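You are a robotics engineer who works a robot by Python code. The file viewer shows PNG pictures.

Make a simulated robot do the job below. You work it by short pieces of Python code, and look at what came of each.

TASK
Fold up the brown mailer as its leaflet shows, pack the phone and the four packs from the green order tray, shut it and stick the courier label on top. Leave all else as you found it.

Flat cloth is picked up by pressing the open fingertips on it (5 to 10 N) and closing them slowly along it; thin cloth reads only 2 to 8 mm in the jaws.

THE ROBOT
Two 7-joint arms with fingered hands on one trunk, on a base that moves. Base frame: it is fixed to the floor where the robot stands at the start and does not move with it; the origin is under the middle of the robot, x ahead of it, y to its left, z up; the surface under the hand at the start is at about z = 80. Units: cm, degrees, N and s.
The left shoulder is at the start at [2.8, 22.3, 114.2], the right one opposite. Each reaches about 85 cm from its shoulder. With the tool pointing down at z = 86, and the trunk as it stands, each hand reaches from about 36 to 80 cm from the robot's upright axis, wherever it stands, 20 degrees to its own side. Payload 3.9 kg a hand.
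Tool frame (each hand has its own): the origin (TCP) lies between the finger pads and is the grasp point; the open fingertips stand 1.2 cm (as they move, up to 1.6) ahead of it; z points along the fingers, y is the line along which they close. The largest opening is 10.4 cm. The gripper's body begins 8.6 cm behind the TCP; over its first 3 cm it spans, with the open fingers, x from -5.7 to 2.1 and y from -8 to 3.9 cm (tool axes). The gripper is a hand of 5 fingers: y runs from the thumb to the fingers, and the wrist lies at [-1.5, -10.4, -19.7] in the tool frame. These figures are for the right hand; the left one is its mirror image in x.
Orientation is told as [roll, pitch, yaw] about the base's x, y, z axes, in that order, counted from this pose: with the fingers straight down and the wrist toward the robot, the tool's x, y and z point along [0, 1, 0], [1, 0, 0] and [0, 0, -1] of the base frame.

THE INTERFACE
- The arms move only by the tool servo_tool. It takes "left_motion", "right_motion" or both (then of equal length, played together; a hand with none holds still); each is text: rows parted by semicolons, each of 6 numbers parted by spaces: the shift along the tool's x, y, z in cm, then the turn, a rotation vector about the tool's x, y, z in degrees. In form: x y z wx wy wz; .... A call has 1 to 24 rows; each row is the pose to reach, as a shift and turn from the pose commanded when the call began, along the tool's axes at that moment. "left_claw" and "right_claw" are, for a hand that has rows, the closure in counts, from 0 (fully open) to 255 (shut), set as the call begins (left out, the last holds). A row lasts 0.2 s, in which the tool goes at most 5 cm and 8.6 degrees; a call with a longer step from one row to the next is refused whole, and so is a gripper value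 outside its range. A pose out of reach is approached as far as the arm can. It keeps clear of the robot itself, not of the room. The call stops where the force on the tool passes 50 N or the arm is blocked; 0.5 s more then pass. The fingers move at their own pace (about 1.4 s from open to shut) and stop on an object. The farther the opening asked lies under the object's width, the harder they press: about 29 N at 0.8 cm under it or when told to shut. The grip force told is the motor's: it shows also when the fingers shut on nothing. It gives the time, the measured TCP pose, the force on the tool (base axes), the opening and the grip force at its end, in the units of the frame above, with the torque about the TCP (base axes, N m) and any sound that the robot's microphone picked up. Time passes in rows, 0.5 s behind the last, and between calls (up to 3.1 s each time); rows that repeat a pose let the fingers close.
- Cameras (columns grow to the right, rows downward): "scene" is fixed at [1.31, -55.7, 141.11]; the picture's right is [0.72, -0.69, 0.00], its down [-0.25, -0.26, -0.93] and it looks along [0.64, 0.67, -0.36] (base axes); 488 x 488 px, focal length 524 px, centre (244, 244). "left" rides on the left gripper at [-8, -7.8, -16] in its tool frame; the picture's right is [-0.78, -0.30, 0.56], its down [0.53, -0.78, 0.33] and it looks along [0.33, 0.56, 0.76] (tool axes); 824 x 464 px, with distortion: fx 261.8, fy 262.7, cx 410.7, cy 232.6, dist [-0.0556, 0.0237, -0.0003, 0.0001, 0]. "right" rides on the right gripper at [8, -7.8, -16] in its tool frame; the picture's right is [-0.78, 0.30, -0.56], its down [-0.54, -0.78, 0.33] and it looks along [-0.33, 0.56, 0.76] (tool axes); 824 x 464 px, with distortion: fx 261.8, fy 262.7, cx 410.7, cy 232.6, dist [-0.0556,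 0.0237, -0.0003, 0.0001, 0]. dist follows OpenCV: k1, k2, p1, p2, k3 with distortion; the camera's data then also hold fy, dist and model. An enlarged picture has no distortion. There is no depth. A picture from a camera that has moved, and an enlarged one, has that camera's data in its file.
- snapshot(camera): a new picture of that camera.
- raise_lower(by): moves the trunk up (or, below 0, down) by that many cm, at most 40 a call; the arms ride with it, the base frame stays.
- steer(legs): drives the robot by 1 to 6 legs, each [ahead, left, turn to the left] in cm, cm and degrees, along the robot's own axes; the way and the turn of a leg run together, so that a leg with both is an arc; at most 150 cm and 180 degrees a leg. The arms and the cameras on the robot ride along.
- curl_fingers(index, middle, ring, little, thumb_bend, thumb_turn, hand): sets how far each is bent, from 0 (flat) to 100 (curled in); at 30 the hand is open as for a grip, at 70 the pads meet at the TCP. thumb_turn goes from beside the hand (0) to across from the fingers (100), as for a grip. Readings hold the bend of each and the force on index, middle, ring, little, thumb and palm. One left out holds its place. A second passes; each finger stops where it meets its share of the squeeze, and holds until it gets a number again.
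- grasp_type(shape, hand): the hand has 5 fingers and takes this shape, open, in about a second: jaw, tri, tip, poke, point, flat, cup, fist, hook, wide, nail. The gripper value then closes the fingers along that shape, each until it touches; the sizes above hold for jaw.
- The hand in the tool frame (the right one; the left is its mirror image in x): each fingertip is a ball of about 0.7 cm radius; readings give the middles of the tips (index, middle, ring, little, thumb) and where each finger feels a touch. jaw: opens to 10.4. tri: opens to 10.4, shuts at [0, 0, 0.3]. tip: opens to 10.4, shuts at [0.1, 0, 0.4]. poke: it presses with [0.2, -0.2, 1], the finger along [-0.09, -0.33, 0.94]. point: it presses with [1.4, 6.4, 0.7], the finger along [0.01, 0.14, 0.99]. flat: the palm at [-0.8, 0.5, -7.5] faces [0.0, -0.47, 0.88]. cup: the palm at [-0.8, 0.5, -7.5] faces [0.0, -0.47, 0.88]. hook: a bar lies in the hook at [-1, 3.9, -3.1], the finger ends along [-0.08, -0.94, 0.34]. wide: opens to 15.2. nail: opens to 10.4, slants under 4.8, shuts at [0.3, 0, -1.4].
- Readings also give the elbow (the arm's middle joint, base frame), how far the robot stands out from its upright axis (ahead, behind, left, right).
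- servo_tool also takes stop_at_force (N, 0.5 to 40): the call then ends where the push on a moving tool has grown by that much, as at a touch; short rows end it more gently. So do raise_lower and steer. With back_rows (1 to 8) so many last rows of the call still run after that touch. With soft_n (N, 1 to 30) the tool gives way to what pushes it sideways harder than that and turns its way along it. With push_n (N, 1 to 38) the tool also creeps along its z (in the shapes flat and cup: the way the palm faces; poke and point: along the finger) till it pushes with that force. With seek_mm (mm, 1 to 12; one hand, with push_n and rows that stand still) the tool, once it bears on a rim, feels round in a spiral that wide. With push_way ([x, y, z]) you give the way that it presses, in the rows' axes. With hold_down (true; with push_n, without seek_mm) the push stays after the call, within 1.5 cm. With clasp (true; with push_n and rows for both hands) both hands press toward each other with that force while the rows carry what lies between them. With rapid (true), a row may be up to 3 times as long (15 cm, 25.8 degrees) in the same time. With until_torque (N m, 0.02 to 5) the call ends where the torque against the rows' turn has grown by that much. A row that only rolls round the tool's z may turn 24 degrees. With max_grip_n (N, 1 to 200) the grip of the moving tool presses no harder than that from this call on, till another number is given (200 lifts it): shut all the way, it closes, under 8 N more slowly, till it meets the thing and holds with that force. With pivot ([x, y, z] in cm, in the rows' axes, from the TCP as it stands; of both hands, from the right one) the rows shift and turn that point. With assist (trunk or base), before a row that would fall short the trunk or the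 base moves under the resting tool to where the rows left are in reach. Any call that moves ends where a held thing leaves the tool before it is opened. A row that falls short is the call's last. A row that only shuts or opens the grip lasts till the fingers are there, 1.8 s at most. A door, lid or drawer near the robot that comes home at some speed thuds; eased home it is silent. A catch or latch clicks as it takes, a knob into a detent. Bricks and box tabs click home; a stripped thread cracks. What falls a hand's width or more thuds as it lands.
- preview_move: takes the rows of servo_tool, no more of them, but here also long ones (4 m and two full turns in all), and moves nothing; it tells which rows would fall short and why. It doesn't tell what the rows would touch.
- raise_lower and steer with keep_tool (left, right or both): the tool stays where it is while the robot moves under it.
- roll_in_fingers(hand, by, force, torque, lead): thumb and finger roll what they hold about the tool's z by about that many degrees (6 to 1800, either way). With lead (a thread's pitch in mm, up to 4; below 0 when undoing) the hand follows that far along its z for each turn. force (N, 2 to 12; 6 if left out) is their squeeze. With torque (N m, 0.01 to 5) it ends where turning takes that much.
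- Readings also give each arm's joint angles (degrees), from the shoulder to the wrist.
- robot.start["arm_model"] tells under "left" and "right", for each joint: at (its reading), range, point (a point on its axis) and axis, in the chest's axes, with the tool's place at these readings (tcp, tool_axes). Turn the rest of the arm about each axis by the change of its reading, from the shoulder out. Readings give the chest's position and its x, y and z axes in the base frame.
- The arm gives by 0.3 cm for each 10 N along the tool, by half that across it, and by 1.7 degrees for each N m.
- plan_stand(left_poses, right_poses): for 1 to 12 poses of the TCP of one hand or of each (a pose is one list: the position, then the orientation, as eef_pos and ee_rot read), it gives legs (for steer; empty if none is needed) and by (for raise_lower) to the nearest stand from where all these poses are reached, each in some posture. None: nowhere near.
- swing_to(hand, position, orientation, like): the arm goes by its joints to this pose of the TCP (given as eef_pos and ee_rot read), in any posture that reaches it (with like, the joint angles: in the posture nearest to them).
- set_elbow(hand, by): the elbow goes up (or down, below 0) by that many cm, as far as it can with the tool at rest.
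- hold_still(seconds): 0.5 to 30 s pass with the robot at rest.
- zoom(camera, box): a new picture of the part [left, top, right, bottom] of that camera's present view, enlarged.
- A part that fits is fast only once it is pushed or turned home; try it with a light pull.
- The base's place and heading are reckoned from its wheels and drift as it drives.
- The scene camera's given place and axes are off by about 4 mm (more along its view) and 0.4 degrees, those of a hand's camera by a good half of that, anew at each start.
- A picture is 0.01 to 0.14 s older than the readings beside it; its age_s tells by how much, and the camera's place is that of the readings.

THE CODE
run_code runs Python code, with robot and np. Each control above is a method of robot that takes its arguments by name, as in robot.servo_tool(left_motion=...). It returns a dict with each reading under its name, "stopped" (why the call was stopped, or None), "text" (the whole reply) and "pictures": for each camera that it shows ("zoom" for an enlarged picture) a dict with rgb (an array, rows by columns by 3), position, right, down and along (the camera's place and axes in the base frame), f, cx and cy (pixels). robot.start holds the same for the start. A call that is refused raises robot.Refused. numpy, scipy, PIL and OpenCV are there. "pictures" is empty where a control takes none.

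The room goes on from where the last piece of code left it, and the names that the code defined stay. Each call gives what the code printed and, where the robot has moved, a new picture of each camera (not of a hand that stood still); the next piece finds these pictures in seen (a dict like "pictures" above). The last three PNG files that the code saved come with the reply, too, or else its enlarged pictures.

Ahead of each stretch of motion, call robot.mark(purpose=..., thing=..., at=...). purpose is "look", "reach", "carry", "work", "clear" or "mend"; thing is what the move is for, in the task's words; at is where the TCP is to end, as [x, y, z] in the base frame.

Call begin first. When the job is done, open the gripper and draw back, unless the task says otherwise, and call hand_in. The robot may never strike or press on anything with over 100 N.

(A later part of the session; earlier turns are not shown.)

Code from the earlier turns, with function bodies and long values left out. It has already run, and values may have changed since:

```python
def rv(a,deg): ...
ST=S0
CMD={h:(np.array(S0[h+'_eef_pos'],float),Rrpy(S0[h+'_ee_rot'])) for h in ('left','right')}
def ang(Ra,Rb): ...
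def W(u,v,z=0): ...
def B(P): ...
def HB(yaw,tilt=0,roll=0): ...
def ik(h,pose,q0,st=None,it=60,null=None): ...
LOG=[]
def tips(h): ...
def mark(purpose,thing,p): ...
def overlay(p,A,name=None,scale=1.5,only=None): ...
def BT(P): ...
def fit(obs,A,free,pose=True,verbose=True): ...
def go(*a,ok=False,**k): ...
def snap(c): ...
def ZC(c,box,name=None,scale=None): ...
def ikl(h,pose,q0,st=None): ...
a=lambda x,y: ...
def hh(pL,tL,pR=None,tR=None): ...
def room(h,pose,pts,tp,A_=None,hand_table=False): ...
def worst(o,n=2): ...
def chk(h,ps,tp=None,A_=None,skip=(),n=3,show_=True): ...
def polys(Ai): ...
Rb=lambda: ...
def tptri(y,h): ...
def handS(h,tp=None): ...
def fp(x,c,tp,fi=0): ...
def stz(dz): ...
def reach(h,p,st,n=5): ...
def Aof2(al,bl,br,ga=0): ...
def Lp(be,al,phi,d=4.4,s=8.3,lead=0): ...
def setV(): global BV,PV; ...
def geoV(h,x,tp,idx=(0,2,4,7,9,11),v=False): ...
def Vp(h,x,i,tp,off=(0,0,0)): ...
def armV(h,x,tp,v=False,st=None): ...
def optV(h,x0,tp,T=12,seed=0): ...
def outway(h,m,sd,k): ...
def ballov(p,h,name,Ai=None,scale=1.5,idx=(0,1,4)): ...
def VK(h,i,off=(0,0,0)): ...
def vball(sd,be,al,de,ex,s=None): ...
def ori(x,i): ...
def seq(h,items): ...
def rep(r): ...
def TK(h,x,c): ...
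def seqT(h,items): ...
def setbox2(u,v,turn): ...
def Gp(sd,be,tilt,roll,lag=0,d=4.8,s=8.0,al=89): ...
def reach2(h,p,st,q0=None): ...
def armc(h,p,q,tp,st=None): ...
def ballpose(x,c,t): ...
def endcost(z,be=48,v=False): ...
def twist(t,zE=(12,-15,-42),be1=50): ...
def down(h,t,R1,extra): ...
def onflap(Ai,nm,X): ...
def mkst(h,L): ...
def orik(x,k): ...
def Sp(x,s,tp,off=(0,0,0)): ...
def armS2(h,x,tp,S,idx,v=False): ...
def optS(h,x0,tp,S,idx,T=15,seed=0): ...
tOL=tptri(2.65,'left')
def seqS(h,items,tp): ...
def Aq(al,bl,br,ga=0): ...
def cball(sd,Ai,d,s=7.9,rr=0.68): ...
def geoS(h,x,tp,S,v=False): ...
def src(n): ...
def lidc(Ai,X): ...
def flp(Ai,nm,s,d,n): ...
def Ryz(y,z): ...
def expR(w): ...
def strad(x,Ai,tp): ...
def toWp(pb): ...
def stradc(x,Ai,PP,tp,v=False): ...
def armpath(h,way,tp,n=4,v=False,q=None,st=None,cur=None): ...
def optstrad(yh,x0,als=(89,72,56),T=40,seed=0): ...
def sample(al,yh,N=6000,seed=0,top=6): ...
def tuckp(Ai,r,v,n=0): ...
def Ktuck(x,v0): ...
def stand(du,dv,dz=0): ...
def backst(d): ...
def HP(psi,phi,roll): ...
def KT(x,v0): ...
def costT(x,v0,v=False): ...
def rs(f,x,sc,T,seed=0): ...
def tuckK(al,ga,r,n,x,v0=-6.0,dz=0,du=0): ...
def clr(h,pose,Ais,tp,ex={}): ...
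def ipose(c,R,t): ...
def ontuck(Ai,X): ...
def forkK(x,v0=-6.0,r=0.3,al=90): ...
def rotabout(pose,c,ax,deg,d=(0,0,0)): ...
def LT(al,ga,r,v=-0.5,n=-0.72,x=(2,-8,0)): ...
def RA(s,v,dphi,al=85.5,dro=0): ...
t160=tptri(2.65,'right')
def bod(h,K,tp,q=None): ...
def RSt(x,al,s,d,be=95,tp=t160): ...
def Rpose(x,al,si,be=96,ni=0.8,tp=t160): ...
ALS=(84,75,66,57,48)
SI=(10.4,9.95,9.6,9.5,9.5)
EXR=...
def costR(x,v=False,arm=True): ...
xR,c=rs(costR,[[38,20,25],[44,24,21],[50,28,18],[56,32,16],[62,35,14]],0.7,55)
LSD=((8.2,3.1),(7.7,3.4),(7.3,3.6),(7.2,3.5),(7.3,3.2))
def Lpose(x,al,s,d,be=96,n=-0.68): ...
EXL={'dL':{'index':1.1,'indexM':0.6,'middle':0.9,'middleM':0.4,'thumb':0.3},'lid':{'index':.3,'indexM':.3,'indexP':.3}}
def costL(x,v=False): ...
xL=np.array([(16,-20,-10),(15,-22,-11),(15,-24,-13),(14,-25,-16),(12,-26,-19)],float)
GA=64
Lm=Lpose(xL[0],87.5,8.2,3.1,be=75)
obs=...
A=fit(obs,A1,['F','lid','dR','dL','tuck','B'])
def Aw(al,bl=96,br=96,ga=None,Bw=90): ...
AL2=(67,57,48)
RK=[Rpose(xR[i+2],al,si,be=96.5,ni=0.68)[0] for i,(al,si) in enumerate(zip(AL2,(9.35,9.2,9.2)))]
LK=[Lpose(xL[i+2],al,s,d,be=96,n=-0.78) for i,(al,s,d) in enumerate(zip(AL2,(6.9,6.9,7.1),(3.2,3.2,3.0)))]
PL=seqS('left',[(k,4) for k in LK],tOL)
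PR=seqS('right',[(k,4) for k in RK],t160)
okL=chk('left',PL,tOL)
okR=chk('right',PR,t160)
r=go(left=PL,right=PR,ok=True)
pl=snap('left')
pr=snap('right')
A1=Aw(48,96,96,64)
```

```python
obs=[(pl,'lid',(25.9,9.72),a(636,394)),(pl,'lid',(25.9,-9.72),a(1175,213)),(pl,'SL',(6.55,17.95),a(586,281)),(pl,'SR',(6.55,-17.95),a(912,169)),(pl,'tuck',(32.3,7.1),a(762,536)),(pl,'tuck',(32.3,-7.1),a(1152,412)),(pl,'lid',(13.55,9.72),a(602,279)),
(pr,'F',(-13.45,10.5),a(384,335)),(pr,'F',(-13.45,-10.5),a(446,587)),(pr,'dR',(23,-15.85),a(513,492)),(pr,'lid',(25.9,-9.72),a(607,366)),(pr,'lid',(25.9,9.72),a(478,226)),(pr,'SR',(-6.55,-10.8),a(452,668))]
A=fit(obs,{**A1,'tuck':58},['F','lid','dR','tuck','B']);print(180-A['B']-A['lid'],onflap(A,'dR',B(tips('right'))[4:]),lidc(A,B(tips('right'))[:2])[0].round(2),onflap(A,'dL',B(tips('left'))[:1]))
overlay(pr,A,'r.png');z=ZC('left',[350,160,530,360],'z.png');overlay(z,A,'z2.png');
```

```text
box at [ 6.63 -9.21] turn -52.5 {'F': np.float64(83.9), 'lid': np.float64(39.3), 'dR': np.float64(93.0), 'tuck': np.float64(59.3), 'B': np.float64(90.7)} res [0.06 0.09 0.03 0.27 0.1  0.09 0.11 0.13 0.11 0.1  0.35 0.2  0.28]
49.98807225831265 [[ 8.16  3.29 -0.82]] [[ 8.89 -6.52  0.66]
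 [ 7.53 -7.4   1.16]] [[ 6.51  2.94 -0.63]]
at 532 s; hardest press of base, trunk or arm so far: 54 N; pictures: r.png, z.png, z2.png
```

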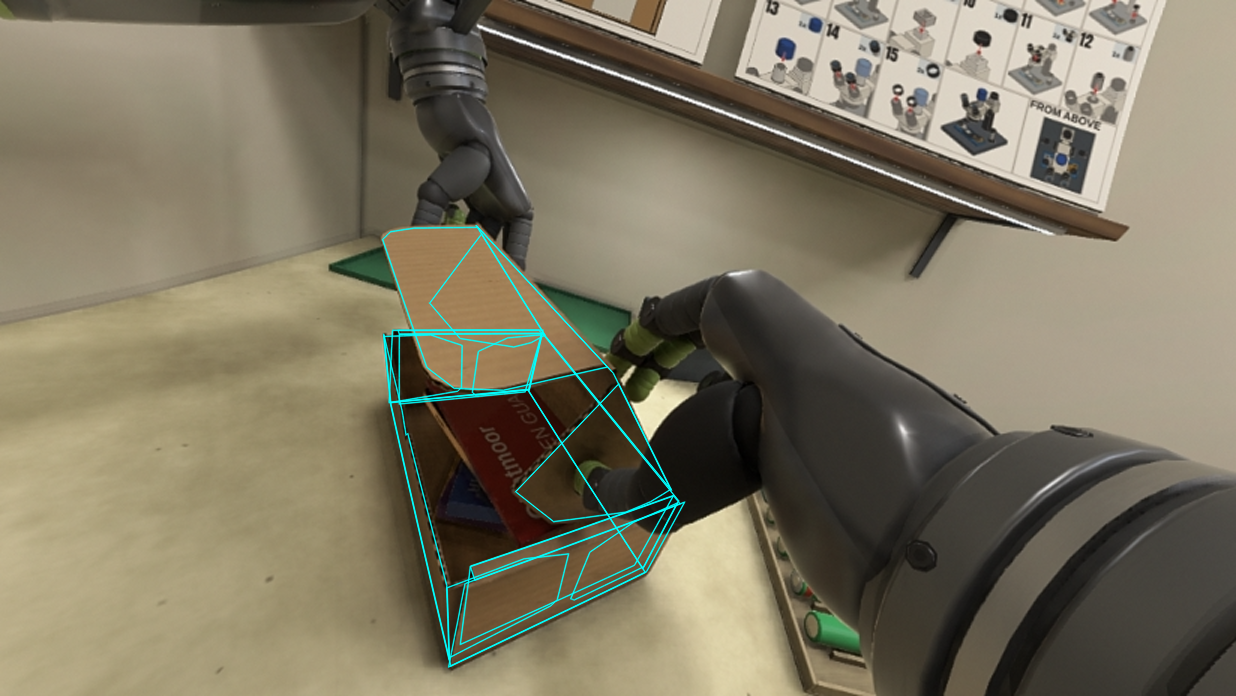

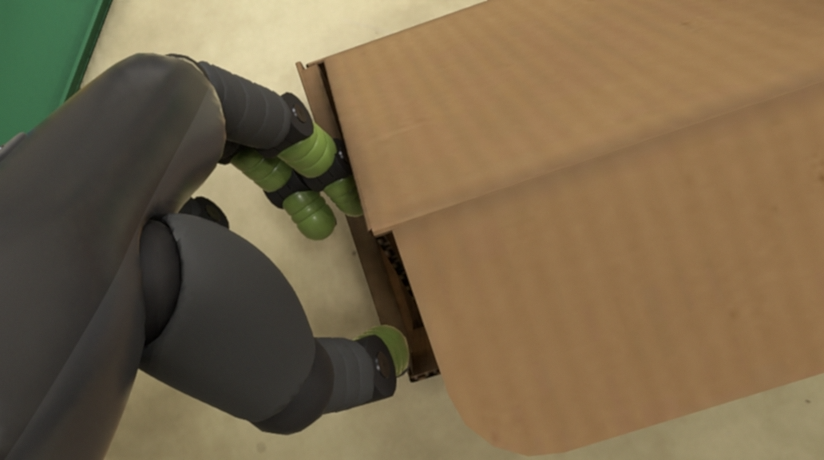

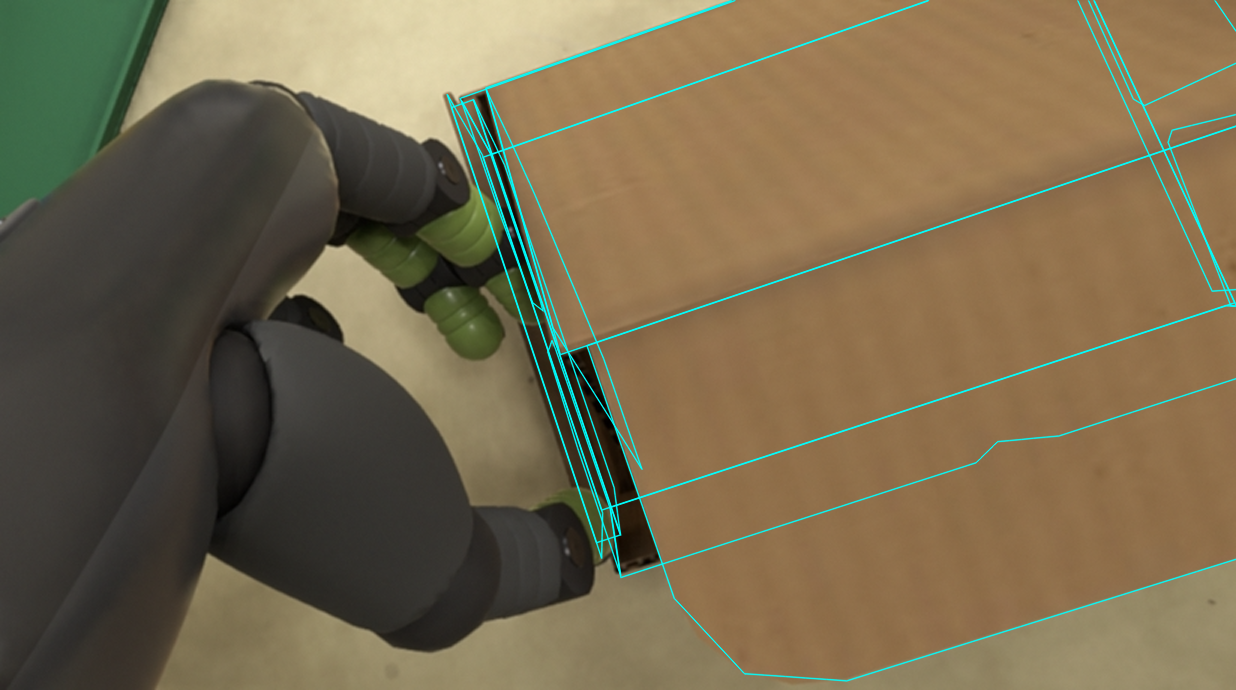

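```python
A['dL']=94
t0L=tptri(5.9,'left')
TP=((42,64,4.8),(38,80,4.7),(34,93,4.4),(30,103,4.0),(23,100,2.9))
def TH(x,al,ga,rr,v,n=-0.95,tp=None): return fp(x,tuckp(Aw(al,89,89,ga),rr,v,n),t0L if tp is None else tp,4)
PT=[[polys(Aw(al,89,89,ga))] for al,ga,rr in TP];EXT={'tuck':{'thumb':1.3,'thumbM':0.4},'lid':{'thumb':.5}}
def costT2(x,v0,v=False):
    c=0;Ks=[]
    for i,(al,ga,rr) in enumerate(TP):
        K=TH(x[i],al,ga,rr,v0);Ks.append(K);mn=clr('left',K,PT[i],t0L,EXT);c+=3*sum(max(0,0.9-d)**2 for d in mn.values())
        if v: print(al,ga,x[i].round(),B(K[0]+K[1]@t0L[4]).round(1),B(K[0]+K[1]@t0L[0]).round(1),worst(mn,4))
    c+=3e-3*sum(ang(a_[1],b_[1])**2 for a_,b_ in zip(Ks,Ks[1:]))
    return c+armpath('left',[Ks[0],Ks[2],Ks[4]],t0L,v=v)
for v0 in (1,4):
    xT2,c=rs(lambda x:costT2(x,v0),[[5,-15,0],[5,-10,0],[5,-6,0],[5,-4,0],[5,-4,0]],0.8,35);print('v0',v0,c);costT2(xT2,v0,True)
```

```text
v0 1 9.642644676565187
42 64 [56. 24. 29.] [-7.5  1.  14.6] [ 1.1  8.4 18.3] tuck/thumb 1.2 lid/thumbM 2.9 dL/middle 3.5 F/thumb 6.5
38 80 [57. 32. 25.] [-7.4  1.  12.5] [ 1.   7.7 17.6] tuck/thumb 1.2 lid/thumbM 2.1 dL/middle 3.7 F/thumb 4.3
34 93 [68. 36. 25.] [-6.9  1.  10.9] [ 0.1  8.6 16.8] tuck/thumbM 0.7 lid/thumbM 0.7 F/thumb 2.7 dL/middle 3.2
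30 103 [66. 42. 13.] [-6.3  1.   9.9] [-0.3  8.  17.4] tuck/thumbM 0.7 lid/thumbM 0.7 F/thumb 1.9 dL/middle 4.1
23 100 [69. 30. 14.] [-6.5  1.   9.5] [-0.6  9.8 14.9] lid/thumbM -0.0 tuck/thumbM 0.3 F/thumb 1.4 dL/middle 3.1
      q [ 132   67  -97  137   47 -115   64] e0.0 m0 lwall/elbow 4.0 chest 4.7 el [-32.   7.  27.]
      q [ 149   58 -130  141   41 -115   91] e0.0 m0 chest 5.4 lwall/elbow 6.4 el [-30.   5.  32.]
      q [ 148   65 -127  141   43 -110   96] e0.0 m3 lwall/elbow 3.7 chest 5.5 el [-33.   6.  30.]
v0 4 21.79002622841451
42 64 [46. 11. 31.] [-7.5  4.  14.6] [ 1.9 11.1 16.1] tuck/thumb 1.2 lid/thumbM 2.5 dL/index 2.7 F/thumb 6.5
38 80 [52. 19. 31.] [-7.4  4.  12.5] [ 1.7 11.1 15.2] tuck/thumbM 1.0 lid/thumbM 1.4 dL/index 2.6 F/thumb 4.3
34 93 [58. 25. 29.] [-6.9  4.  10.9] [ 1.5 11.5 14.7] lid/thumbM 0.3 tuck/thumbM 0.5 F/thumb 2.7 dL/index 2.9
30 103 [54. 34. 15.] [-6.3  4.   9.9] [ 1.6 10.5 16. ] tuck/thumbM 0.7 lid/thumbM 0.7 F/thumb 1.9 dL/ringM 4.0
23 100 [54. 15. 24.] [-6.5  4.   9.5] [ 1.8 12.1 11.8] lid/thumbM -0.7 tuck/thumbM -0.3 F/thumb 1.4 dL/index 2.4
      q [ 112   69  -74  128   49 -113   46] e0.0 m2 lwall/elbow 3.6 chest 7.8 el [-32.   7.  22.]
      q [ 107   70  -80  135   33 -114   58] e0.0 m0 lwall/elbow 3.4 chest 7.6 el [-32.   8.  21.]
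      q [ 106   71  -77  130   42 -109   60] e0.0 m5 lwall/elbow 2.7 chest 9.3 el [-33.   7.  21.]
at 532 s; hardest press of base, trunk or arm so far: 54 N; pictures: none, as the robot has not moved
```

```python
hd=np.radians(ST['robot x, y, heading'][2])
def THR(x,al,ga,rr,v,tp,n=-0.95): return fp(x,tuckp(Aw(al,89,89,ga),rr,v,n),tp,4)
EXT={'tuck':{'thumb':1.3,'thumbM':0.4},'lid':{'thumb':.5,'index':.4,'middle':.4}}
def costT3(x,v0,tp,st,q,v=False):
    c=0;Ks=[]
    for i,(al,ga,rr) in enumerate(TP):
        K=THR(x[i],al,ga,rr,v0,tp);Ks.append(K);mn=clr('right',K,PT[i],tp,EXT);c+=3*sum(max(0,0.9-d)**2 for d in mn.values())
        if v: print(al,ga,x[i].round(),B(K[0]+K[1]@tp[4]).round(1),B(K[0]+K[1]@tp[0]).round(1),worst(mn,4))
    c+=2e-3*sum(ang(a_[1],b_[1])**2 for a_,b_ in zip(Ks,Ks[1:]))+1e-4*ang(CMD['right'][1],Ks[0][1])**2
    return c+armpath('right',[Ks[0],Ks[2],Ks[4]],tp,v=v,st=st,q=q)
RES={}
for d,yh in ((0,2.65),(0,3.7),(7,3.2)):
    st=backst(d);q=ikl('right',CMD['right'],ST['right_joint angles'],st)[0];tp=tptri(yh,'right')
    x_,c=rs(lambda x:costT3(x,-6.5,tp,st,q),[[45,15,30],[48,20,30],[50,24,30],[52,28,30],[54,28,30]],0.8,28);print('back',d,'half',yh,c);costT3(x_,-6.5,tp,st,q,True);RES[d,yh]=x_
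```

```text
back 0 half 2.65 41.54960890093672
42 64 [48.  6. 36.] [-7.5 -6.5 14.6] [-4.3 -2.2 15.5] tuck/index -0.4 lid/middle -0.4 dR/littleM 0.9 F/thumb 6.5
38 80 [35. 10. 23.] [-7.4 -6.5 12.5] [-3.3 -3.1 13.5] lid/middle -0.5 tuck/index -0.4 dR/littleM 0.5 F/thumb 4.3
34 93 [47.  4. 24.] [-6.9 -6.5 10.9] [-3.8 -2.1 11.5] lid/middleM -0.7 tuck/indexM 0.4 dR/littleM 0.9 F/thumb 2.7
30 103 [45. 14. 21.] [-6.3 -6.5  9.9] [-2.9 -2.5 11.3] lid/middle -0.4 dR/ringM 0.4 tuck/ring 0.7 F/thumb 1.9
23 100 [53. 17. 28.] [-6.5 -6.5  9.5] [-3.5 -2.3 11.2] lid/middle -0.3 tuck/index 0.6 dR/ringM 0.9 F/thumb 1.4
      q [ 119   -8  -85   97 -122   60  -69] e0.0 m15 chest 4.4 bin/elbow 10.7 el [ 14. -46.  28.]
      q [ 122  -13  -89   91 -115   64  -77] e0.0 m9 chest 4.6 bin/elbow 13.8 el [ 12. -44.  29.]
      q [ 120  -10  -94  101 -136   62  -62] e0.0 m12 chest 3.7 bin/elbow 11.7 el [ 13. -45.  28.]
back 0 half 3.7 10.703853504951047
42 64 [67. 32. 38.] [-7.5 -6.5 14.6] [-3.5 -1.3 18.2] tuck/middle 0.7 lid/ringM 0.7 dR/littleM 1.8 F/thumb 6.5
38 80 [69. 40. 19.] [-7.4 -6.5 12.5] [-4.7 -1.3 17.2] tuck/middle 0.7 lid/ringM 0.8 dR/ringM 1.9 F/thumb 4.3
34 93 [63. 31. 31.] [-6.9 -6.5 10.9] [-2.9 -1.3 14.6] lid/ringM -0.1 tuck/index -0.0 dR/ring 0.7 F/thumb 2.7
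30 103 [71. 44. 20.] [-6.3 -6.5  9.9] [-3.7 -1.6 15. ] lid/ringM 0.4 tuck/index 0.6 dR/ring 1.0 F/thumb 1.9
23 100 [67. 29. 19.] [-6.5 -6.5  9.5] [-3.7 -0.6 13.1] lid/thumbM 0.4 tuck/thumbM 0.6 dR/thumbM 1.2 F/thumb 1.4
      q [ 114   -5  -89  107 -153   57  -57] e0.0 m10 chest 3.9 bin/elbow 7.4 el [ 16. -47.  26.]
      q [ 114   -8  -94  106 -155   63  -58] e0.0 m9 chest 3.4 bin/elbow 8.9 el [ 15. -46.  26.]
      q [ 120  -10  -96  103 -148   59  -68] e0.0 m12 chest 3.6 bin/elbow 11.7 el [ 13. -45.  28.]
back 7 half 3.2 11.37907975756243
42 64 [52. 35. 24.] [-7.5 -6.5 14.6] [-3.7 -2.7 18.3] tuck/middle 1.0 lid/middle 1.4 dR/littleM 2.6 F/thumb 6.5
38 80 [37. 40. 20.] [-7.4 -6.5 12.5] [-3.1 -3.9 16.5] tuck/middle 0.6 lid/middle 1.0 dR/ringM 1.8 F/thumb 4.3
34 93 [42. 31. 13.] [-6.9 -6.5 10.9] [-2.8 -2.6 14.3] tuck/index -0.0 lid/ringM 0.0 dR/ringM 0.8 F/thumb 2.7
30 103 [54. 32. 18.] [-6.3 -6.5  9.9] [-2.9 -2.2 13.4] lid/index 0.0 tuck/index 0.4 dR/ringM 0.5 F/thumb 1.9
23 100 [56. 33. 18.] [-6.5 -6.5  9.5] [-3.2 -2.1 13. ] lid/index 0.9 tuck/index 1.0 dR/ringM 1.3 F/thumb 1.4
      q [ 121  -12  -93   97 -150   73  -61] e0.0 m10 chest 3.8 bin/elbow 15.7 el [  6. -47.  29.]
      q [ 122  -20  -96   89 -142   81  -66] e0.0 m3 chest 3.2 table/ring 17.5 el [  3. -44.  29.]
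      q [ 118  -12  -99   96 -152   66  -64] e0.0 m11 chest 6.6 bin/elbow 14.6 el [  6. -47.  27.]
at 532 s; hardest press of base, trunk or arm so far: 54 N; pictures: none, as the robot has not moved
```

```python
def shst(ahead,left):
    d=ahead*np.array([np.cos(hd),np.sin(hd),0])+left*np.array([-np.sin(hd),np.cos(hd),0]);return {**ST,'chest position':(np.array(ST['chest position'])+d).tolist()}
nmL,PLs,rLs=handS('left',tOL);nmL=np.array(nmL);fi=np.isin(nmL,['index','indexM','indexP','middle','middleM','middleP'])
Pf=np.vstack([PLs[fi],tOL[0]+[0.4,0.1,0.8],tOL[0]+[-0.4,0.1,0.8],tOL[1]+[0.4,0.1,0.8],tOL[1]+[-0.4,0.1,0.8]]);rf=np.r_[rLs[fi],0.03,0.03,0.03,0.03]
DIPm=PLs[nmL=='middle'][0]
def KN(x,al,ga,rD,v,gap_=-0.1):
    Ai=Aw(al,89,89,ga);Rl=Rb().T@HB(*x);O=tuckp(Ai,0,0);er=tuckp(Ai,1,0)-O;n=tuckp(Ai,0,0,1)-O
    X=(Pf-DIPm)@Rl.T;rr=X@er+rD;ok=(rr<6.4)&(rr>0);sup=np.where(ok,X@n+rf,-9);j=sup.argmax()
    c=tuckp(Ai,rD,v,-(0.26+sup[j]+gap_));return (W(*c)-HB(*x)@DIPm,HB(*x)),rr[j]
TP=((42,64,3.9),(38,78,4.5),(34,92,5.3),(30,104,5.6),(24,101,4.7))
def evalL(x,v0,st,q,v=True):
    Ks=[]
    for al,ga,rD in TP:
        K,rc=KN(x,al,ga,rD,v0);Ks.append(K)
        if v: print('  ',al,ga,'contact r %.1f'%rc,B(K[0]+K[1]@tOL[1]).round(1),worst(clr('left',K,[Aw(al,89,89,ga)],tOL),4))
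    armpath('left',[Ks[0],Ks[3]],tOL,v=True,st=st,q=q);return Ks
for sh in ((0,-6),(-5,-6),(-10,-4)):
    st=shst(*sh);qL=ikl('left',CMD['left'],ST['left_joint angles'],st);qR=ikl('right',CMD['right'],ST['right_joint angles'],st)
    print('shift',sh,qL[0].round(),'e%.1f'%qL[1],qR[0].round(),'e%.1f'%qR[1],worst(room('right',CMD['right'],qR[2],t160),2))
    for x in ((0,-22,0),(0,-12,-8)): print(' ',x);evalL(x,2,st,qL[0],v=(sh==(0,-6)))
```

```text
shift (0, -6) [ 108.   67.  -70.   61.  102. -106.  -12.] e0.0 [ 119.  -10.  -95.  102. -152.   67.  -63.] e0.0 bin/elbow 7.5 counter/elbow 14.6
  (0, -22, 0)
   42 64 contact r 3.9 [-8.5  2.  14.2] tuck/middleM -0.1 lid/middleP 1.6 F/middle 6.2 dL/littleP 6.7
   38 78 contact r 4.5 [-9.1  2.  12. ] tuck/middleM -0.1 lid/middleP 1.3 F/middle 4.2 dL/littleP 6.0
   34 92 contact r 2.7 [-9.6  2.   9.7] tuck/middleP -0.1 lid/middleP 1.1 F/middle 2.2 dL/littleP 5.2
   30 104 contact r 3.2 [-9.6  2.   7.9] tuck/middleP -0.1 F/middleM 0.6 lid/middleP 0.6 dL/palm 4.4
   24 101 contact r 2.3 [-9.8  2.   7.5] tuck/middleP -0.1 lid/middleP 0.3 F/middleM 0.3 dL/littleP 4.6
      q [ 114   85  -65  107  102 -107    0] e0.0 m7 lwall/elbow 2.6 table/elbow 14.1 el [-38.   0.  21.]
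      q [107  93 -70 114 100 -96  -3] e0.0 m19 lwall/elbow 0.5 table/elbow 13.6 el [-42.  -1.  20.]
  (0, -12, -8)
   42 64 contact r 6.2 [-8.5  1.8 14.3] tuck/middle -0.0 lid/middleP 2.3 F/middle 6.2 dL/littleP 6.8
   38 78 contact r 4.5 [-9.   1.8 11.7] tuck/middleM -0.1 lid/middleP 1.6 F/middle 3.9 dL/littleP 5.9
   34 92 contact r 5.3 [-9.   1.8  9.2] tuck/middleM -0.1 lid/middleP 1.4 F/middle 1.7 dL/palm 4.8
   30 104 contact r 3.1 [-9.   1.8  7.5] tuck/middleP -0.1 F/middle 0.3 lid/middleP 1.0 dL/palm 4.0
   24 101 contact r 2.2 [-9.3  1.8  7.1] tuck/middleP -0.1 F/middleM 0.0 lid/middleP 0.6 dL/palm 4.1
      q [110  93 -64 106 111 -97  -5] e0.0 m18 lwall/elbow 0.5 table/elbow 13.8 el [-42.  -1.  21.]
      q [104  99 -71 111 109 -84 -10] e0.0 m30 lwall/elbow -0.9 table/elbow 14.4 el [-45.  -3.  20.]
shift (-5, -6) [ 111.   55.  -72.   43.   97. -107.  -19.] e0.0 [ 118.   -9.  -97.   95. -152.   59.  -67.] e0.0 bin/elbow 7.8 counter/elbow 14.7
  (0, -22, 0)
      q [ 114   78  -68   99   98 -106   -3] e0.0 m8 lwall/elbow 3.0 table/elbow 14.8 el [-39.  -1.  22.]
      q [107  84 -71 105  97 -96  -4] e0.0 m19 lwall/elbow 0.8 table/elbow 13.9 el [-42.  -1.  21.]
  (0, -12, -8)
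      q [109  84 -65  98 107 -97  -6] e0.0 m18 lwall/elbow 0.7 table/elbow 14.3 el [-42.  -2.  21.]
      q [102  90 -70 103 107 -84  -9] e0.0 m30 lwall/elbow -1.0 table/elbow 14.4 el [-45.  -3.  20.]
shift (-10, -4) [ 115.   37.  -74.   13.   92. -106.  -31.] e0.0 [ 117.   -4.  -98.   91. -151.   51.  -71.] e0.0 bin/elbow 8.8 counter/elbow 15.3
  (0, -22, 0)
      q [ 113   69  -69   91   95 -105   -2] e0.0 m10 lwall/elbow 2.6 table/elbow 15.5 el [-39.  -1.  23.]
      q [106  75 -71  98  94 -96  -2] e0.0 m19 lwall/elbow 0.2 table/elbow 13.9 el [-42.  -1.  21.]
  (0, -12, -8)
      q [108  75 -64  91 103 -96  -4] e0.0 m19 lwall/elbow -0.0 table/elbow 14.5 el [-43.  -1.  21.]
      q [100  81 -67  97 103 -85  -7] e0.0 m30 lwall/elbow -2.0 table/elbow 13.7 el [-46.  -1.  20.]
at 532 s; hardest press of base, trunk or arm so far: 54 N; pictures: none, as the robot has not moved
```

```python
TP=((44,62,4.6),(39,78,4.6),(34,93,4.4),(30,104,4.0),(24,101,3.1))
PT=[[polys(Aw(al,89,89,ga))] for al,ga,rr in TP];EXT={'tuck':{'thumb':1.3,'thumbM':0.5},'lid':{'thumb':.5,'thumbM':.3}}
def costT2(x,v0,tp,v=False):
    c=0;Ks=[]
    for i,(al,ga,rr) in enumerate(TP):
        K=TH(x[i],al,ga,rr,v0,tp=tp);Ks.append(K);mn=clr('left',K,PT[i],tp,EXT);c+=3*sum(max(0,0.9-d)**2 for d in mn.values())
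        if v: print(al,ga,x[i].round(),B(K[0]+K[1]@tp[4]).round(1),B(K[0]+K[1]@tp[0]).round(1),worst(mn,4))
    c+=2e-3*sum(ang(a_[1],b_[1])**2 for a_,b_ in zip(Ks,Ks[1:]))
    return c+armpath('left',[Ks[0],Ks[2],Ks[4]],tp,v=v)
for v0,yh in ((7.8,2.65),(7.5,3.5)):
    tp=tptri(yh,'left');x_,c=rs(lambda x:costT2(x,v0,tp),[[55,-18,0]]*5,0.8,40);print('v0',v0,yh,c);costT2(x_,v0,tp,True);RES[v0,yh]=x_
```

```text
v0 7.8 2.65 4.70509683619966
44 62 [82.  3. 33.] [-7.1  7.8 15.4] [-5.5 13.  15. ] tuck/thumb 1.2 lid/thumbM 2.9 dL/index 3.5 SL/index 7.0
39 78 [73.  5. 24.] [-7.3  7.8 12.9] [-4.9 12.7 12.8] tuck/thumb 1.2 lid/thumbB 2.3 dL/index 2.3 F/thumb 4.7
34 93 [72. 13. 24.] [-6.9  7.8 10.9] [-4.  12.4 11.6] tuck/thumbM 0.9 lid/thumbB 0.9 dL/indexM 1.6 F/thumb 2.7
30 104 [68. 21. 16.] [-6.3  7.8  9.9] [-3.2 12.  11.3] tuck/thumbB 0.8 lid/thumbB 0.8 dL/index 1.3 F/thumb 1.8
24 101 [75. 23. 19.] [-6.5  7.8  9.5] [-3.8 12.2 11.1] tuck/thumbB 0.3 lid/thumbB 0.3 F/thumb 1.4 dL/index 1.5
      q [ 154   53 -132  106   77 -115   77] e0.0 m0 lwall/elbow 8.3 shelf/palm 15.2 el [-29.   4.  35.]
      q [ 156   63 -135  124   60 -105   82] e0.0 m10 lwall/elbow 3.9 chest 11.6 el [-33.   5.  32.]
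      q [ 154   64 -138  131   49 -106   93] e0.0 m9 lwall/elbow 3.4 chest 9.9 el [-33.   6.  31.]
v0 7.5 3.5 9.024332823225937
44 62 [ 52. -25.  10.] [-7.1  7.5 15.4] [-2.9 12.3 12.2] tuck/thumb 1.2 dL/index 1.5 lid/indexM 2.7 SL/index 4.1
39 78 [ 50. -25.   9.] [-7.3  7.5 12.9] [-3.  12.1  9.7] tuck/thumb 1.2 dL/index 1.4 SL/index 1.7 lid/thumbM 2.5
34 93 [ 53. -23.  14.] [-6.9  7.5 10.9] [-2.9 12.6  7.9] SL/index 0.9 lid/thumbB 0.9 tuck/thumbB 0.9 dL/index 1.8
30 104 [ 56. -12.   6.] [-6.3  7.5  9.9] [-1.8 12.8  8.2] lid/thumbM 0.8 tuck/thumbM 0.8 SL/index 1.1 F/thumb 1.8
24 101 [ 56. -24.  10.] [-6.5  7.5  9.5] [-2.6 12.6  6.4] lid/thumbM -0.0 tuck/thumbM 0.2 SL/index 0.8 dL/thumbM 1.4
      q [ 117   68  -76   95   80 -115   47] e0.0 m0 lwall/elbow 3.9 shelf/wrist 13.1 el [-31.   7.  23.]
      q [ 113   69  -79  100   76 -111   50] e0.0 m3 lwall/elbow 3.5 shelf/wrist 13.6 el [-32.   7.  22.]
      q [ 111   71  -79   99   78 -108   53] e0.0 m7 lwall/elbow 2.8 shelf/wrist 12.9 el [-33.   7.  22.]
at 532 s; hardest press of base, trunk or arm so far: 54 N; pictures: none, as the robot has not moved
```

```python
pl=snap('left');pr=snap('right');ps_=snap('scene')
ballov(pl,['left','right'],'l.png',A);ballov(pr,['left','right'],'r.png',A)
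print(B(tips('left')).round(2),B(tips('right')).round(2))
z=ZC('scene',[170,130,370,330],'s.png')
```

```text
[[-0.11 10.04 10.36]
 [-0.41 11.72  9.87]
 [-1.6  15.34 15.74]
 [-1.69 16.52 15.95]
 [-5.16 10.7  12.48]] [[  1.15  -6.52  14.53]
 [  2.42  -7.4   13.82]
 [  1.82 -13.86  16.4 ]
 [  2.69 -14.92  16.27]
 [ -1.43 -10.37  11.41]]
at 532 s; hardest press of base, trunk or arm so far: 54 N; pictures: l.png, r.png, s.png
```

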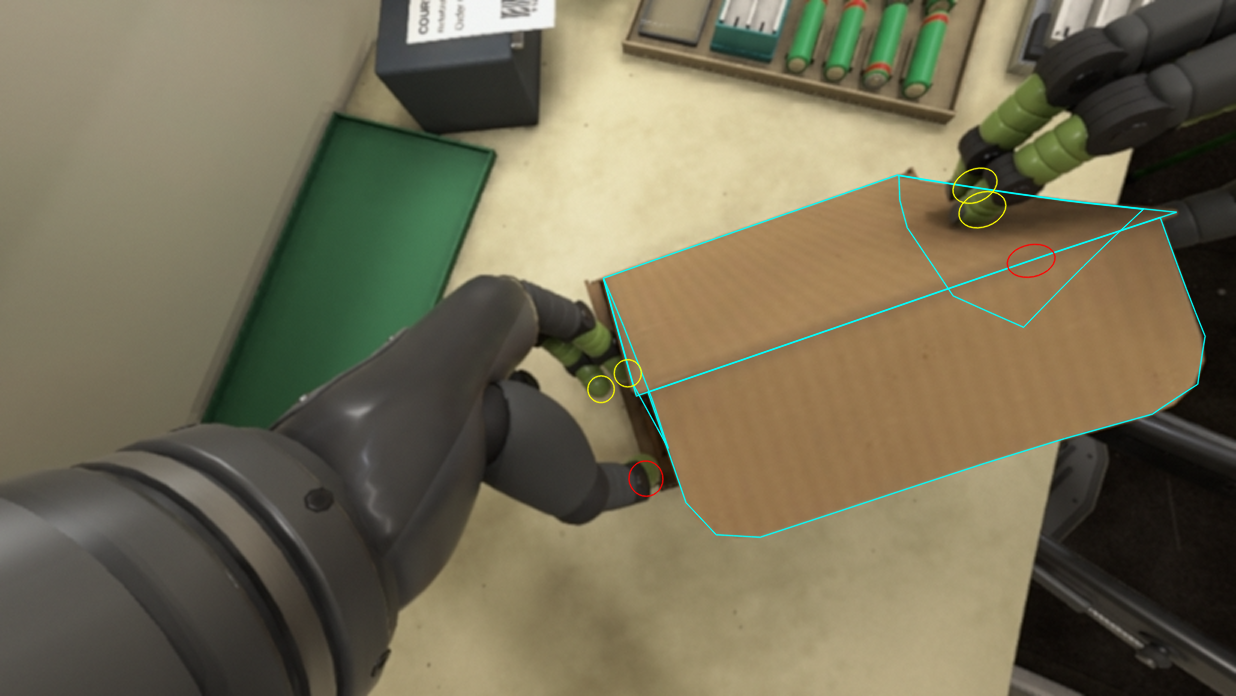

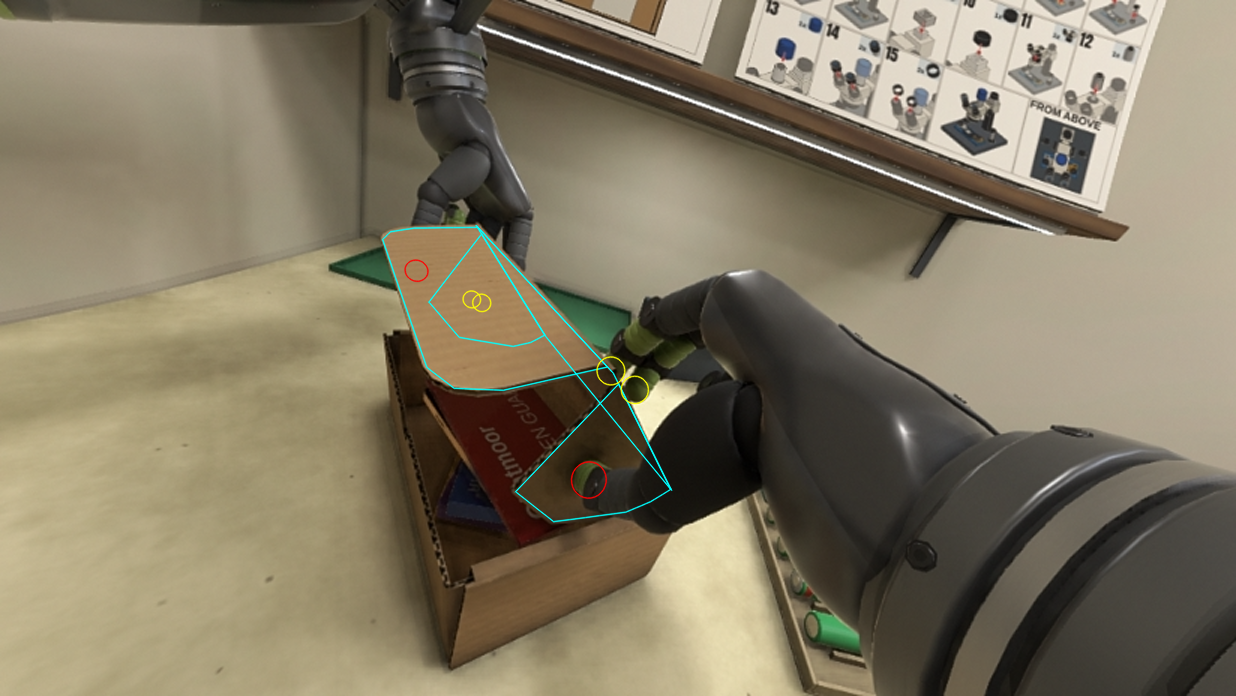

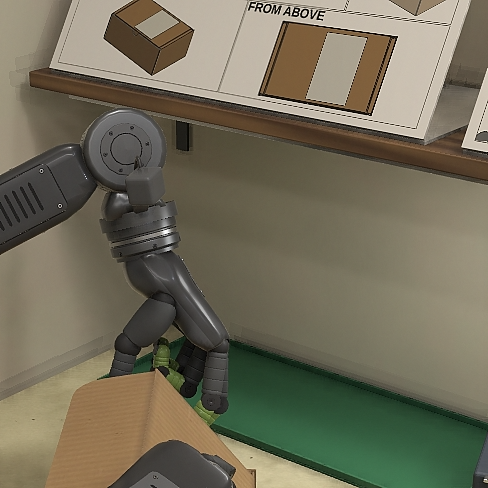

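```python
import re
seenz=set()
for r in [robot.start]+LOG:
    if 'chest position' in r:
        z=round(r['chest position'][2])
        if z not in seenz:
            seenz.add(z);m=re.search(r'[^.]*trunk[^.]*\.',r['text'])
            ks={k:v for k,v in r.items() if 'base' in k or 'trunk' in k}
            print(r['chest position'],np.round(np.degrees(np.arcsin(-r['chest axes'][0][2])),1),ks)
print([k for k in ST if k not in('text','pictures')])
print(hd)
for h in('left','right'):
    q,e,pts=ik(h,CMD[h],ST[h+'_joint angles']);print(h,q.round(),[BT(p).round(1) for p in pts[[1,3,5]]])
```

```text
[-0.93, -0.03, 114.43] 3.8 {'trunk travel left (down, up)': [-25.9, 13.2]}
[4.38, -9.82, 114.54] 3.8 {'trunk travel left (down, up)': [-25.9, 13.2], 'hardest press of base, trunk or arm so far': '54 N'}
[14.49, -12.72, 101.08] 13.6 {'trunk travel left (down, up)': [-13.4, 25.8], 'hardest press of base, trunk or arm so far': '54 N'}
['stopped', 't', 'left_eef_pos', 'left_ee_rot', 'left_contact_force', 'left_wrist_torque', 'left_opening', 'left_grip_force', 'left_shape', 'left_bend', 'left_finger forces', 'left_fingertips', 'left_joint angles', 'left_elbow', 'right_eef_pos', 'right_ee_rot', 'right_contact_force', 'right_wrist_torque', 'right_opening', 'right_grip_force', 'right_shape', 'right_bend', 'right_finger forces', 'right_fingertips', 'right_joint angles', 'right_elbow', 'trunk travel left (down, up)', 'robot x, y, heading', 'stands out', 'chest position', 'chest axes', 'arm_model', "left joints allow a turn about the tool's z of", "right joints allow a turn about the tool's z of", 'the left forearm leant on something, up to 55 N', 'hardest press of base, trunk or arm so far', 'stops so far', 'stopped in row 6 (left hand)', 'left_still pressing with', 'left_touch', 'right_touch',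 'stopped in row 6 (right hand)', 'left_mean force', 'right_mean force', 'stopped in row 1 (left hand)', 'stopped in row 5 (right hand)', 'right hand out of reach, approached as far as the arm can', 'stopped in row 1 (right hand)', 'stopped in row 12 (right hand)', 'heard', 'stopped in row 5 (left hand)', 'right_still pressing with', 'stopped in row 7 (left hand)', 'stopped in row 2 (left hand)', 'stopped in row 12 (left hand)', 'stopped in row 8 (left hand)', 'stopped in row 3 (left hand)', 'cut short']
-0.3700098014227979
left [ 105.   67.  -67.   74.  104. -103.    0.] [array([-32.1,  -0.3,  19.8]), array([-6. , 19.7, 20.7]), array([18.7,  6.6, 32.3])]
right [ 118.   -0.  -95.  114. -153.   69.  -63.] [array([-52. , -40.2,  19.9]), array([-22.5, -52.4,  27.8]), array([-18.6, -22.8,  22.6])]
at 532 s; hardest press of base, trunk or arm so far: 54 N; pictures: none, as the robot has not moved
```

```python
def stand(ahead=0,left=0,up=0):
    # up: 0 (now) .. 13.5 (start height)
    t=up/13.5;f=np.array([np.cos(hd),np.sin(hd),0]);l=np.array([-np.sin(hd),np.cos(hd),0])
    p=np.array(ST['chest position'])+(ahead-5.2*t)*f+left*l+[0,0,up]
    Rc=np.array(ST['chest axes']);Rc=(rv(l,-10*t)@Rc.T).T
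    return {**ST,'chest position':p.tolist(),'chest axes':Rc.tolist()}
print(np.round(stand(0,0,13.5)['chest axes'],3))
PF=polys(Aw(30,89,89,104));P1=polys(Aw(44,89,89,62))
def pinchcost(h,x,al,ga,rr,st,PP,need,v=False):
    yaw,tilt,roll,vv,hs=x;hs=np.clip(hs,2.5,5.9);tp=tptri(hs,h);Ai=Aw(al,89,89,ga)
    K=fp((yaw,tilt,roll),tuckp(Ai,rr,vv,-0.95),tp,4)
    X=B(K[0]+tp@K[1].T);lc=lidc(Ai,X[:2])[0];j=lc[:,2].argmin();s,vi,n=lc[j]
    c=0
    if need: c+=20*(n-0.8)**2+3*max(0,abs(vi)-8.5)**2+3*max(0,3.5-s)**2+3*max(0,s-11)**2+0.1*max(0,abs(vi-vv)-4)**2
    cl=clr(h,K,[PP],tp,{'tuck':{'tip4':1,'thumb':0.3},'lid':{'tip0':1,'tip1':1}})
    c+=sum(5*max(0,0.0-d)**2 for d in cl.values())+3*max(0,abs(vv)-7.5)**2
    c+=armpath(h,[K],tp,v=v,st=st)
    if v: print('      x',np.round(x,1),'lid contact',lc[j].round(1),worst(cl,3))
    return c
print(set(handS('left',tptri(4,'left'))[0]))
```

```text
[[ 0.929 -0.362 -0.072]
 [ 0.363  0.932 -0.002]
 [ 0.067 -0.024  0.997]]
{'middleP', 'middle', 'cam', 'ringP', 'ringM', 'indexP', 'indexM', 'little', 'ring', 'thumbB', 'thumbM', 'thumb', 'palm', 'index', 'littleM', 'wrist', 'middleM', 'littleP'}
at 532 s; hardest press of base, trunk or arm so far: 54 N; pictures: none, as the robot has not moved
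```

```python
def pinchcost(h,x,al,ga,rr,st,PP,need,v=False):
    yaw,tilt,roll,vv,hs=x;hs=np.clip(hs,2.5,5.9);tp=tptri(round(hs,1),h);Ai=Aw(al,89,89,ga)
    K=fp((yaw,tilt,roll),tuckp(Ai,rr,vv,-0.95),tp,4)
    X=B(K[0]+tp@K[1].T);lc=lidc(Ai,X[:2])[0];j=lc[:,2].argmin();s,vi,n=lc[j]
    c=0
    if need: c+=20*(n-0.8)**2+3*max(0,abs(vi)-8.5)**2+3*max(0,3.5-s)**2+3*max(0,s-11)**2+0.3*max(0,abs(vi-vv)-4)**2
    cl=clr(h,K,[PP],tp,{'tuck':{'thumb':0.2},'lid':{'index':0.3,'middle':0.3}})
    c+=sum(5*max(0,0.0-d)**2 for d in cl.values())+3*max(0,abs(vv)-7.5)**2
    c+=armpath(h,[K],tp,v=v,st=st)
    if v: print('      x',np.round(x,1),'lid contact',lc[j].round(1),worst(cl,3))
    return c
sc=np.array([1,1,1,.2,.1])
for h,x0,sts in [('left',[25,-5,0,4,5],[(0,0,0),(0,0,13.5),(0,-8,13.5),(-8,-6,0)]),('right',[45,15,10,-6,5],[(0,0,0),(-10,0,0),(0,0,13.5),(-8,0,13.5)])]:
    for s_ in sts:
        st=stand(*s_);f=lambda x:pinchcost(h,x,30,104,4.2,st,PF,True)
        x,c=rs(f,x0,sc,5);print(h,s_,round(c,1));pinchcost(h,x,30,104,4.2,st,PF,True,True)
```

```text
left (0, 0, 0) 18.5
      q [105  75 -71 129  62 -95  50] e0.0 m15 lwall/elbow 1.0 chest 7.9 el [-35.   7.  21.]
      x [33.8  2.7 14.2  0.7  7.1] lid contact [4.4 7.9 0.9] tuck/thumbM -0.8 lid/thumbM -0.8 dL/middle 1.1
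left (0, 0, 13.5) 15.9
      q [ 79  69 -88 120  25 -78  40] e0.0 m24 lwall/elbow 1.1 table/cam 15.5 el [-37.   5.  31.]
      x [19.4  3.6 38.4  6.8  5.2] lid contact [3.4 9.4 0.7] tuck/thumbB -0.7 lid/thumbB -0.7 dL/index -0.2
left (0, -8, 13.5) 0.8
      q [ 77  82 -82 109  49 -53  23] e0.0 m35 lwall/elbow 3.2 printer/middleM 16.6 el [-40.  -3.  32.]
      x [16.5  2.4 22.7  6.5  5.2] lid contact [3.3 8.5 0.8] tuck/thumbM -0.1 lid/thumbM -0.1 dL/middle 0.2
left (-8, -6, 0) 1.7
      q [101  76 -71 105  62 -72  10] e0.0 m39 lwall/elbow 2.7 table/elbow 13.0 el [-40.  -2.  20.]
      x [15.   3.  23.5  6.5  5.1] lid contact [3.5 8.2 0.8] tuck/thumbM 0.1 lid/thumbM 0.1 dL/middle 0.2
right (0, 0, 0) 0.4
      q [ 115  -15  -91   92 -139   67  -63] e0.0 m7 chest 5.1 bin/elbow 12.5 el [ 12. -43.  26.]
      x [46.6 17.3 30.6 -3.5  4.4] lid contact [6.8 1.3 0.8] lid/ringM 0.1 tuck/thumbB 0.1 F/thumb 1.6
right (-10, 0, 0) 0.1
      q [ 118  -14  -95   86 -138   72  -69] e0.0 m8 chest 8.9 bin/elbow 17.0 el [  3. -48.  27.]
      x [39.7 22.2 20.4 -7.4  3.7] lid contact [ 7.7 -4.4  0.8] lid/ringM 0.0 dR/ringM 0.0 tuck/thumb 0.1
right (0, 0, 13.5) 0.5
      q [  92  -17 -107   82 -155   59  -51] e0.0 m5 chest 11.2 table/ring 16.5 el [  7. -44.  32.]
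      x [42.7 18.  30.8 -3.6  4.2] lid contact [6.7 0.4 0.8] lid/ringM -0.1 tuck/thumb 0.1 F/thumb 1.6
right (-8, 0, 13.5) 0.4
      q [  92  -15 -108   70 -152   46  -56] e0.0 m7 table/ring 16.3 btray/littleP 17.9 el [  0. -48.  32.]
      x [42.3 18.  32.1 -4.6  4.2] lid contact [ 6.7 -0.7  0.8] lid/ringM -0.2 tuck/thumb 0.1 dR/little 1.3
at 532 s; hardest press of base, trunk or arm so far: 54 N; pictures: none, as the robot has not moved
```

```python
zr=ZC('right',[240,210,460,450],'zr.png')
overlay(zr,A,'zr2.png',1.5,only=['F','SL','SR','dR','dL','B'])
print(zr['rgb'].shape)
```

```text
(460, 824, 3)
at 532 s; hardest press of base, trunk or arm so far: 54 N; pictures: zr.png, zr2.png
```

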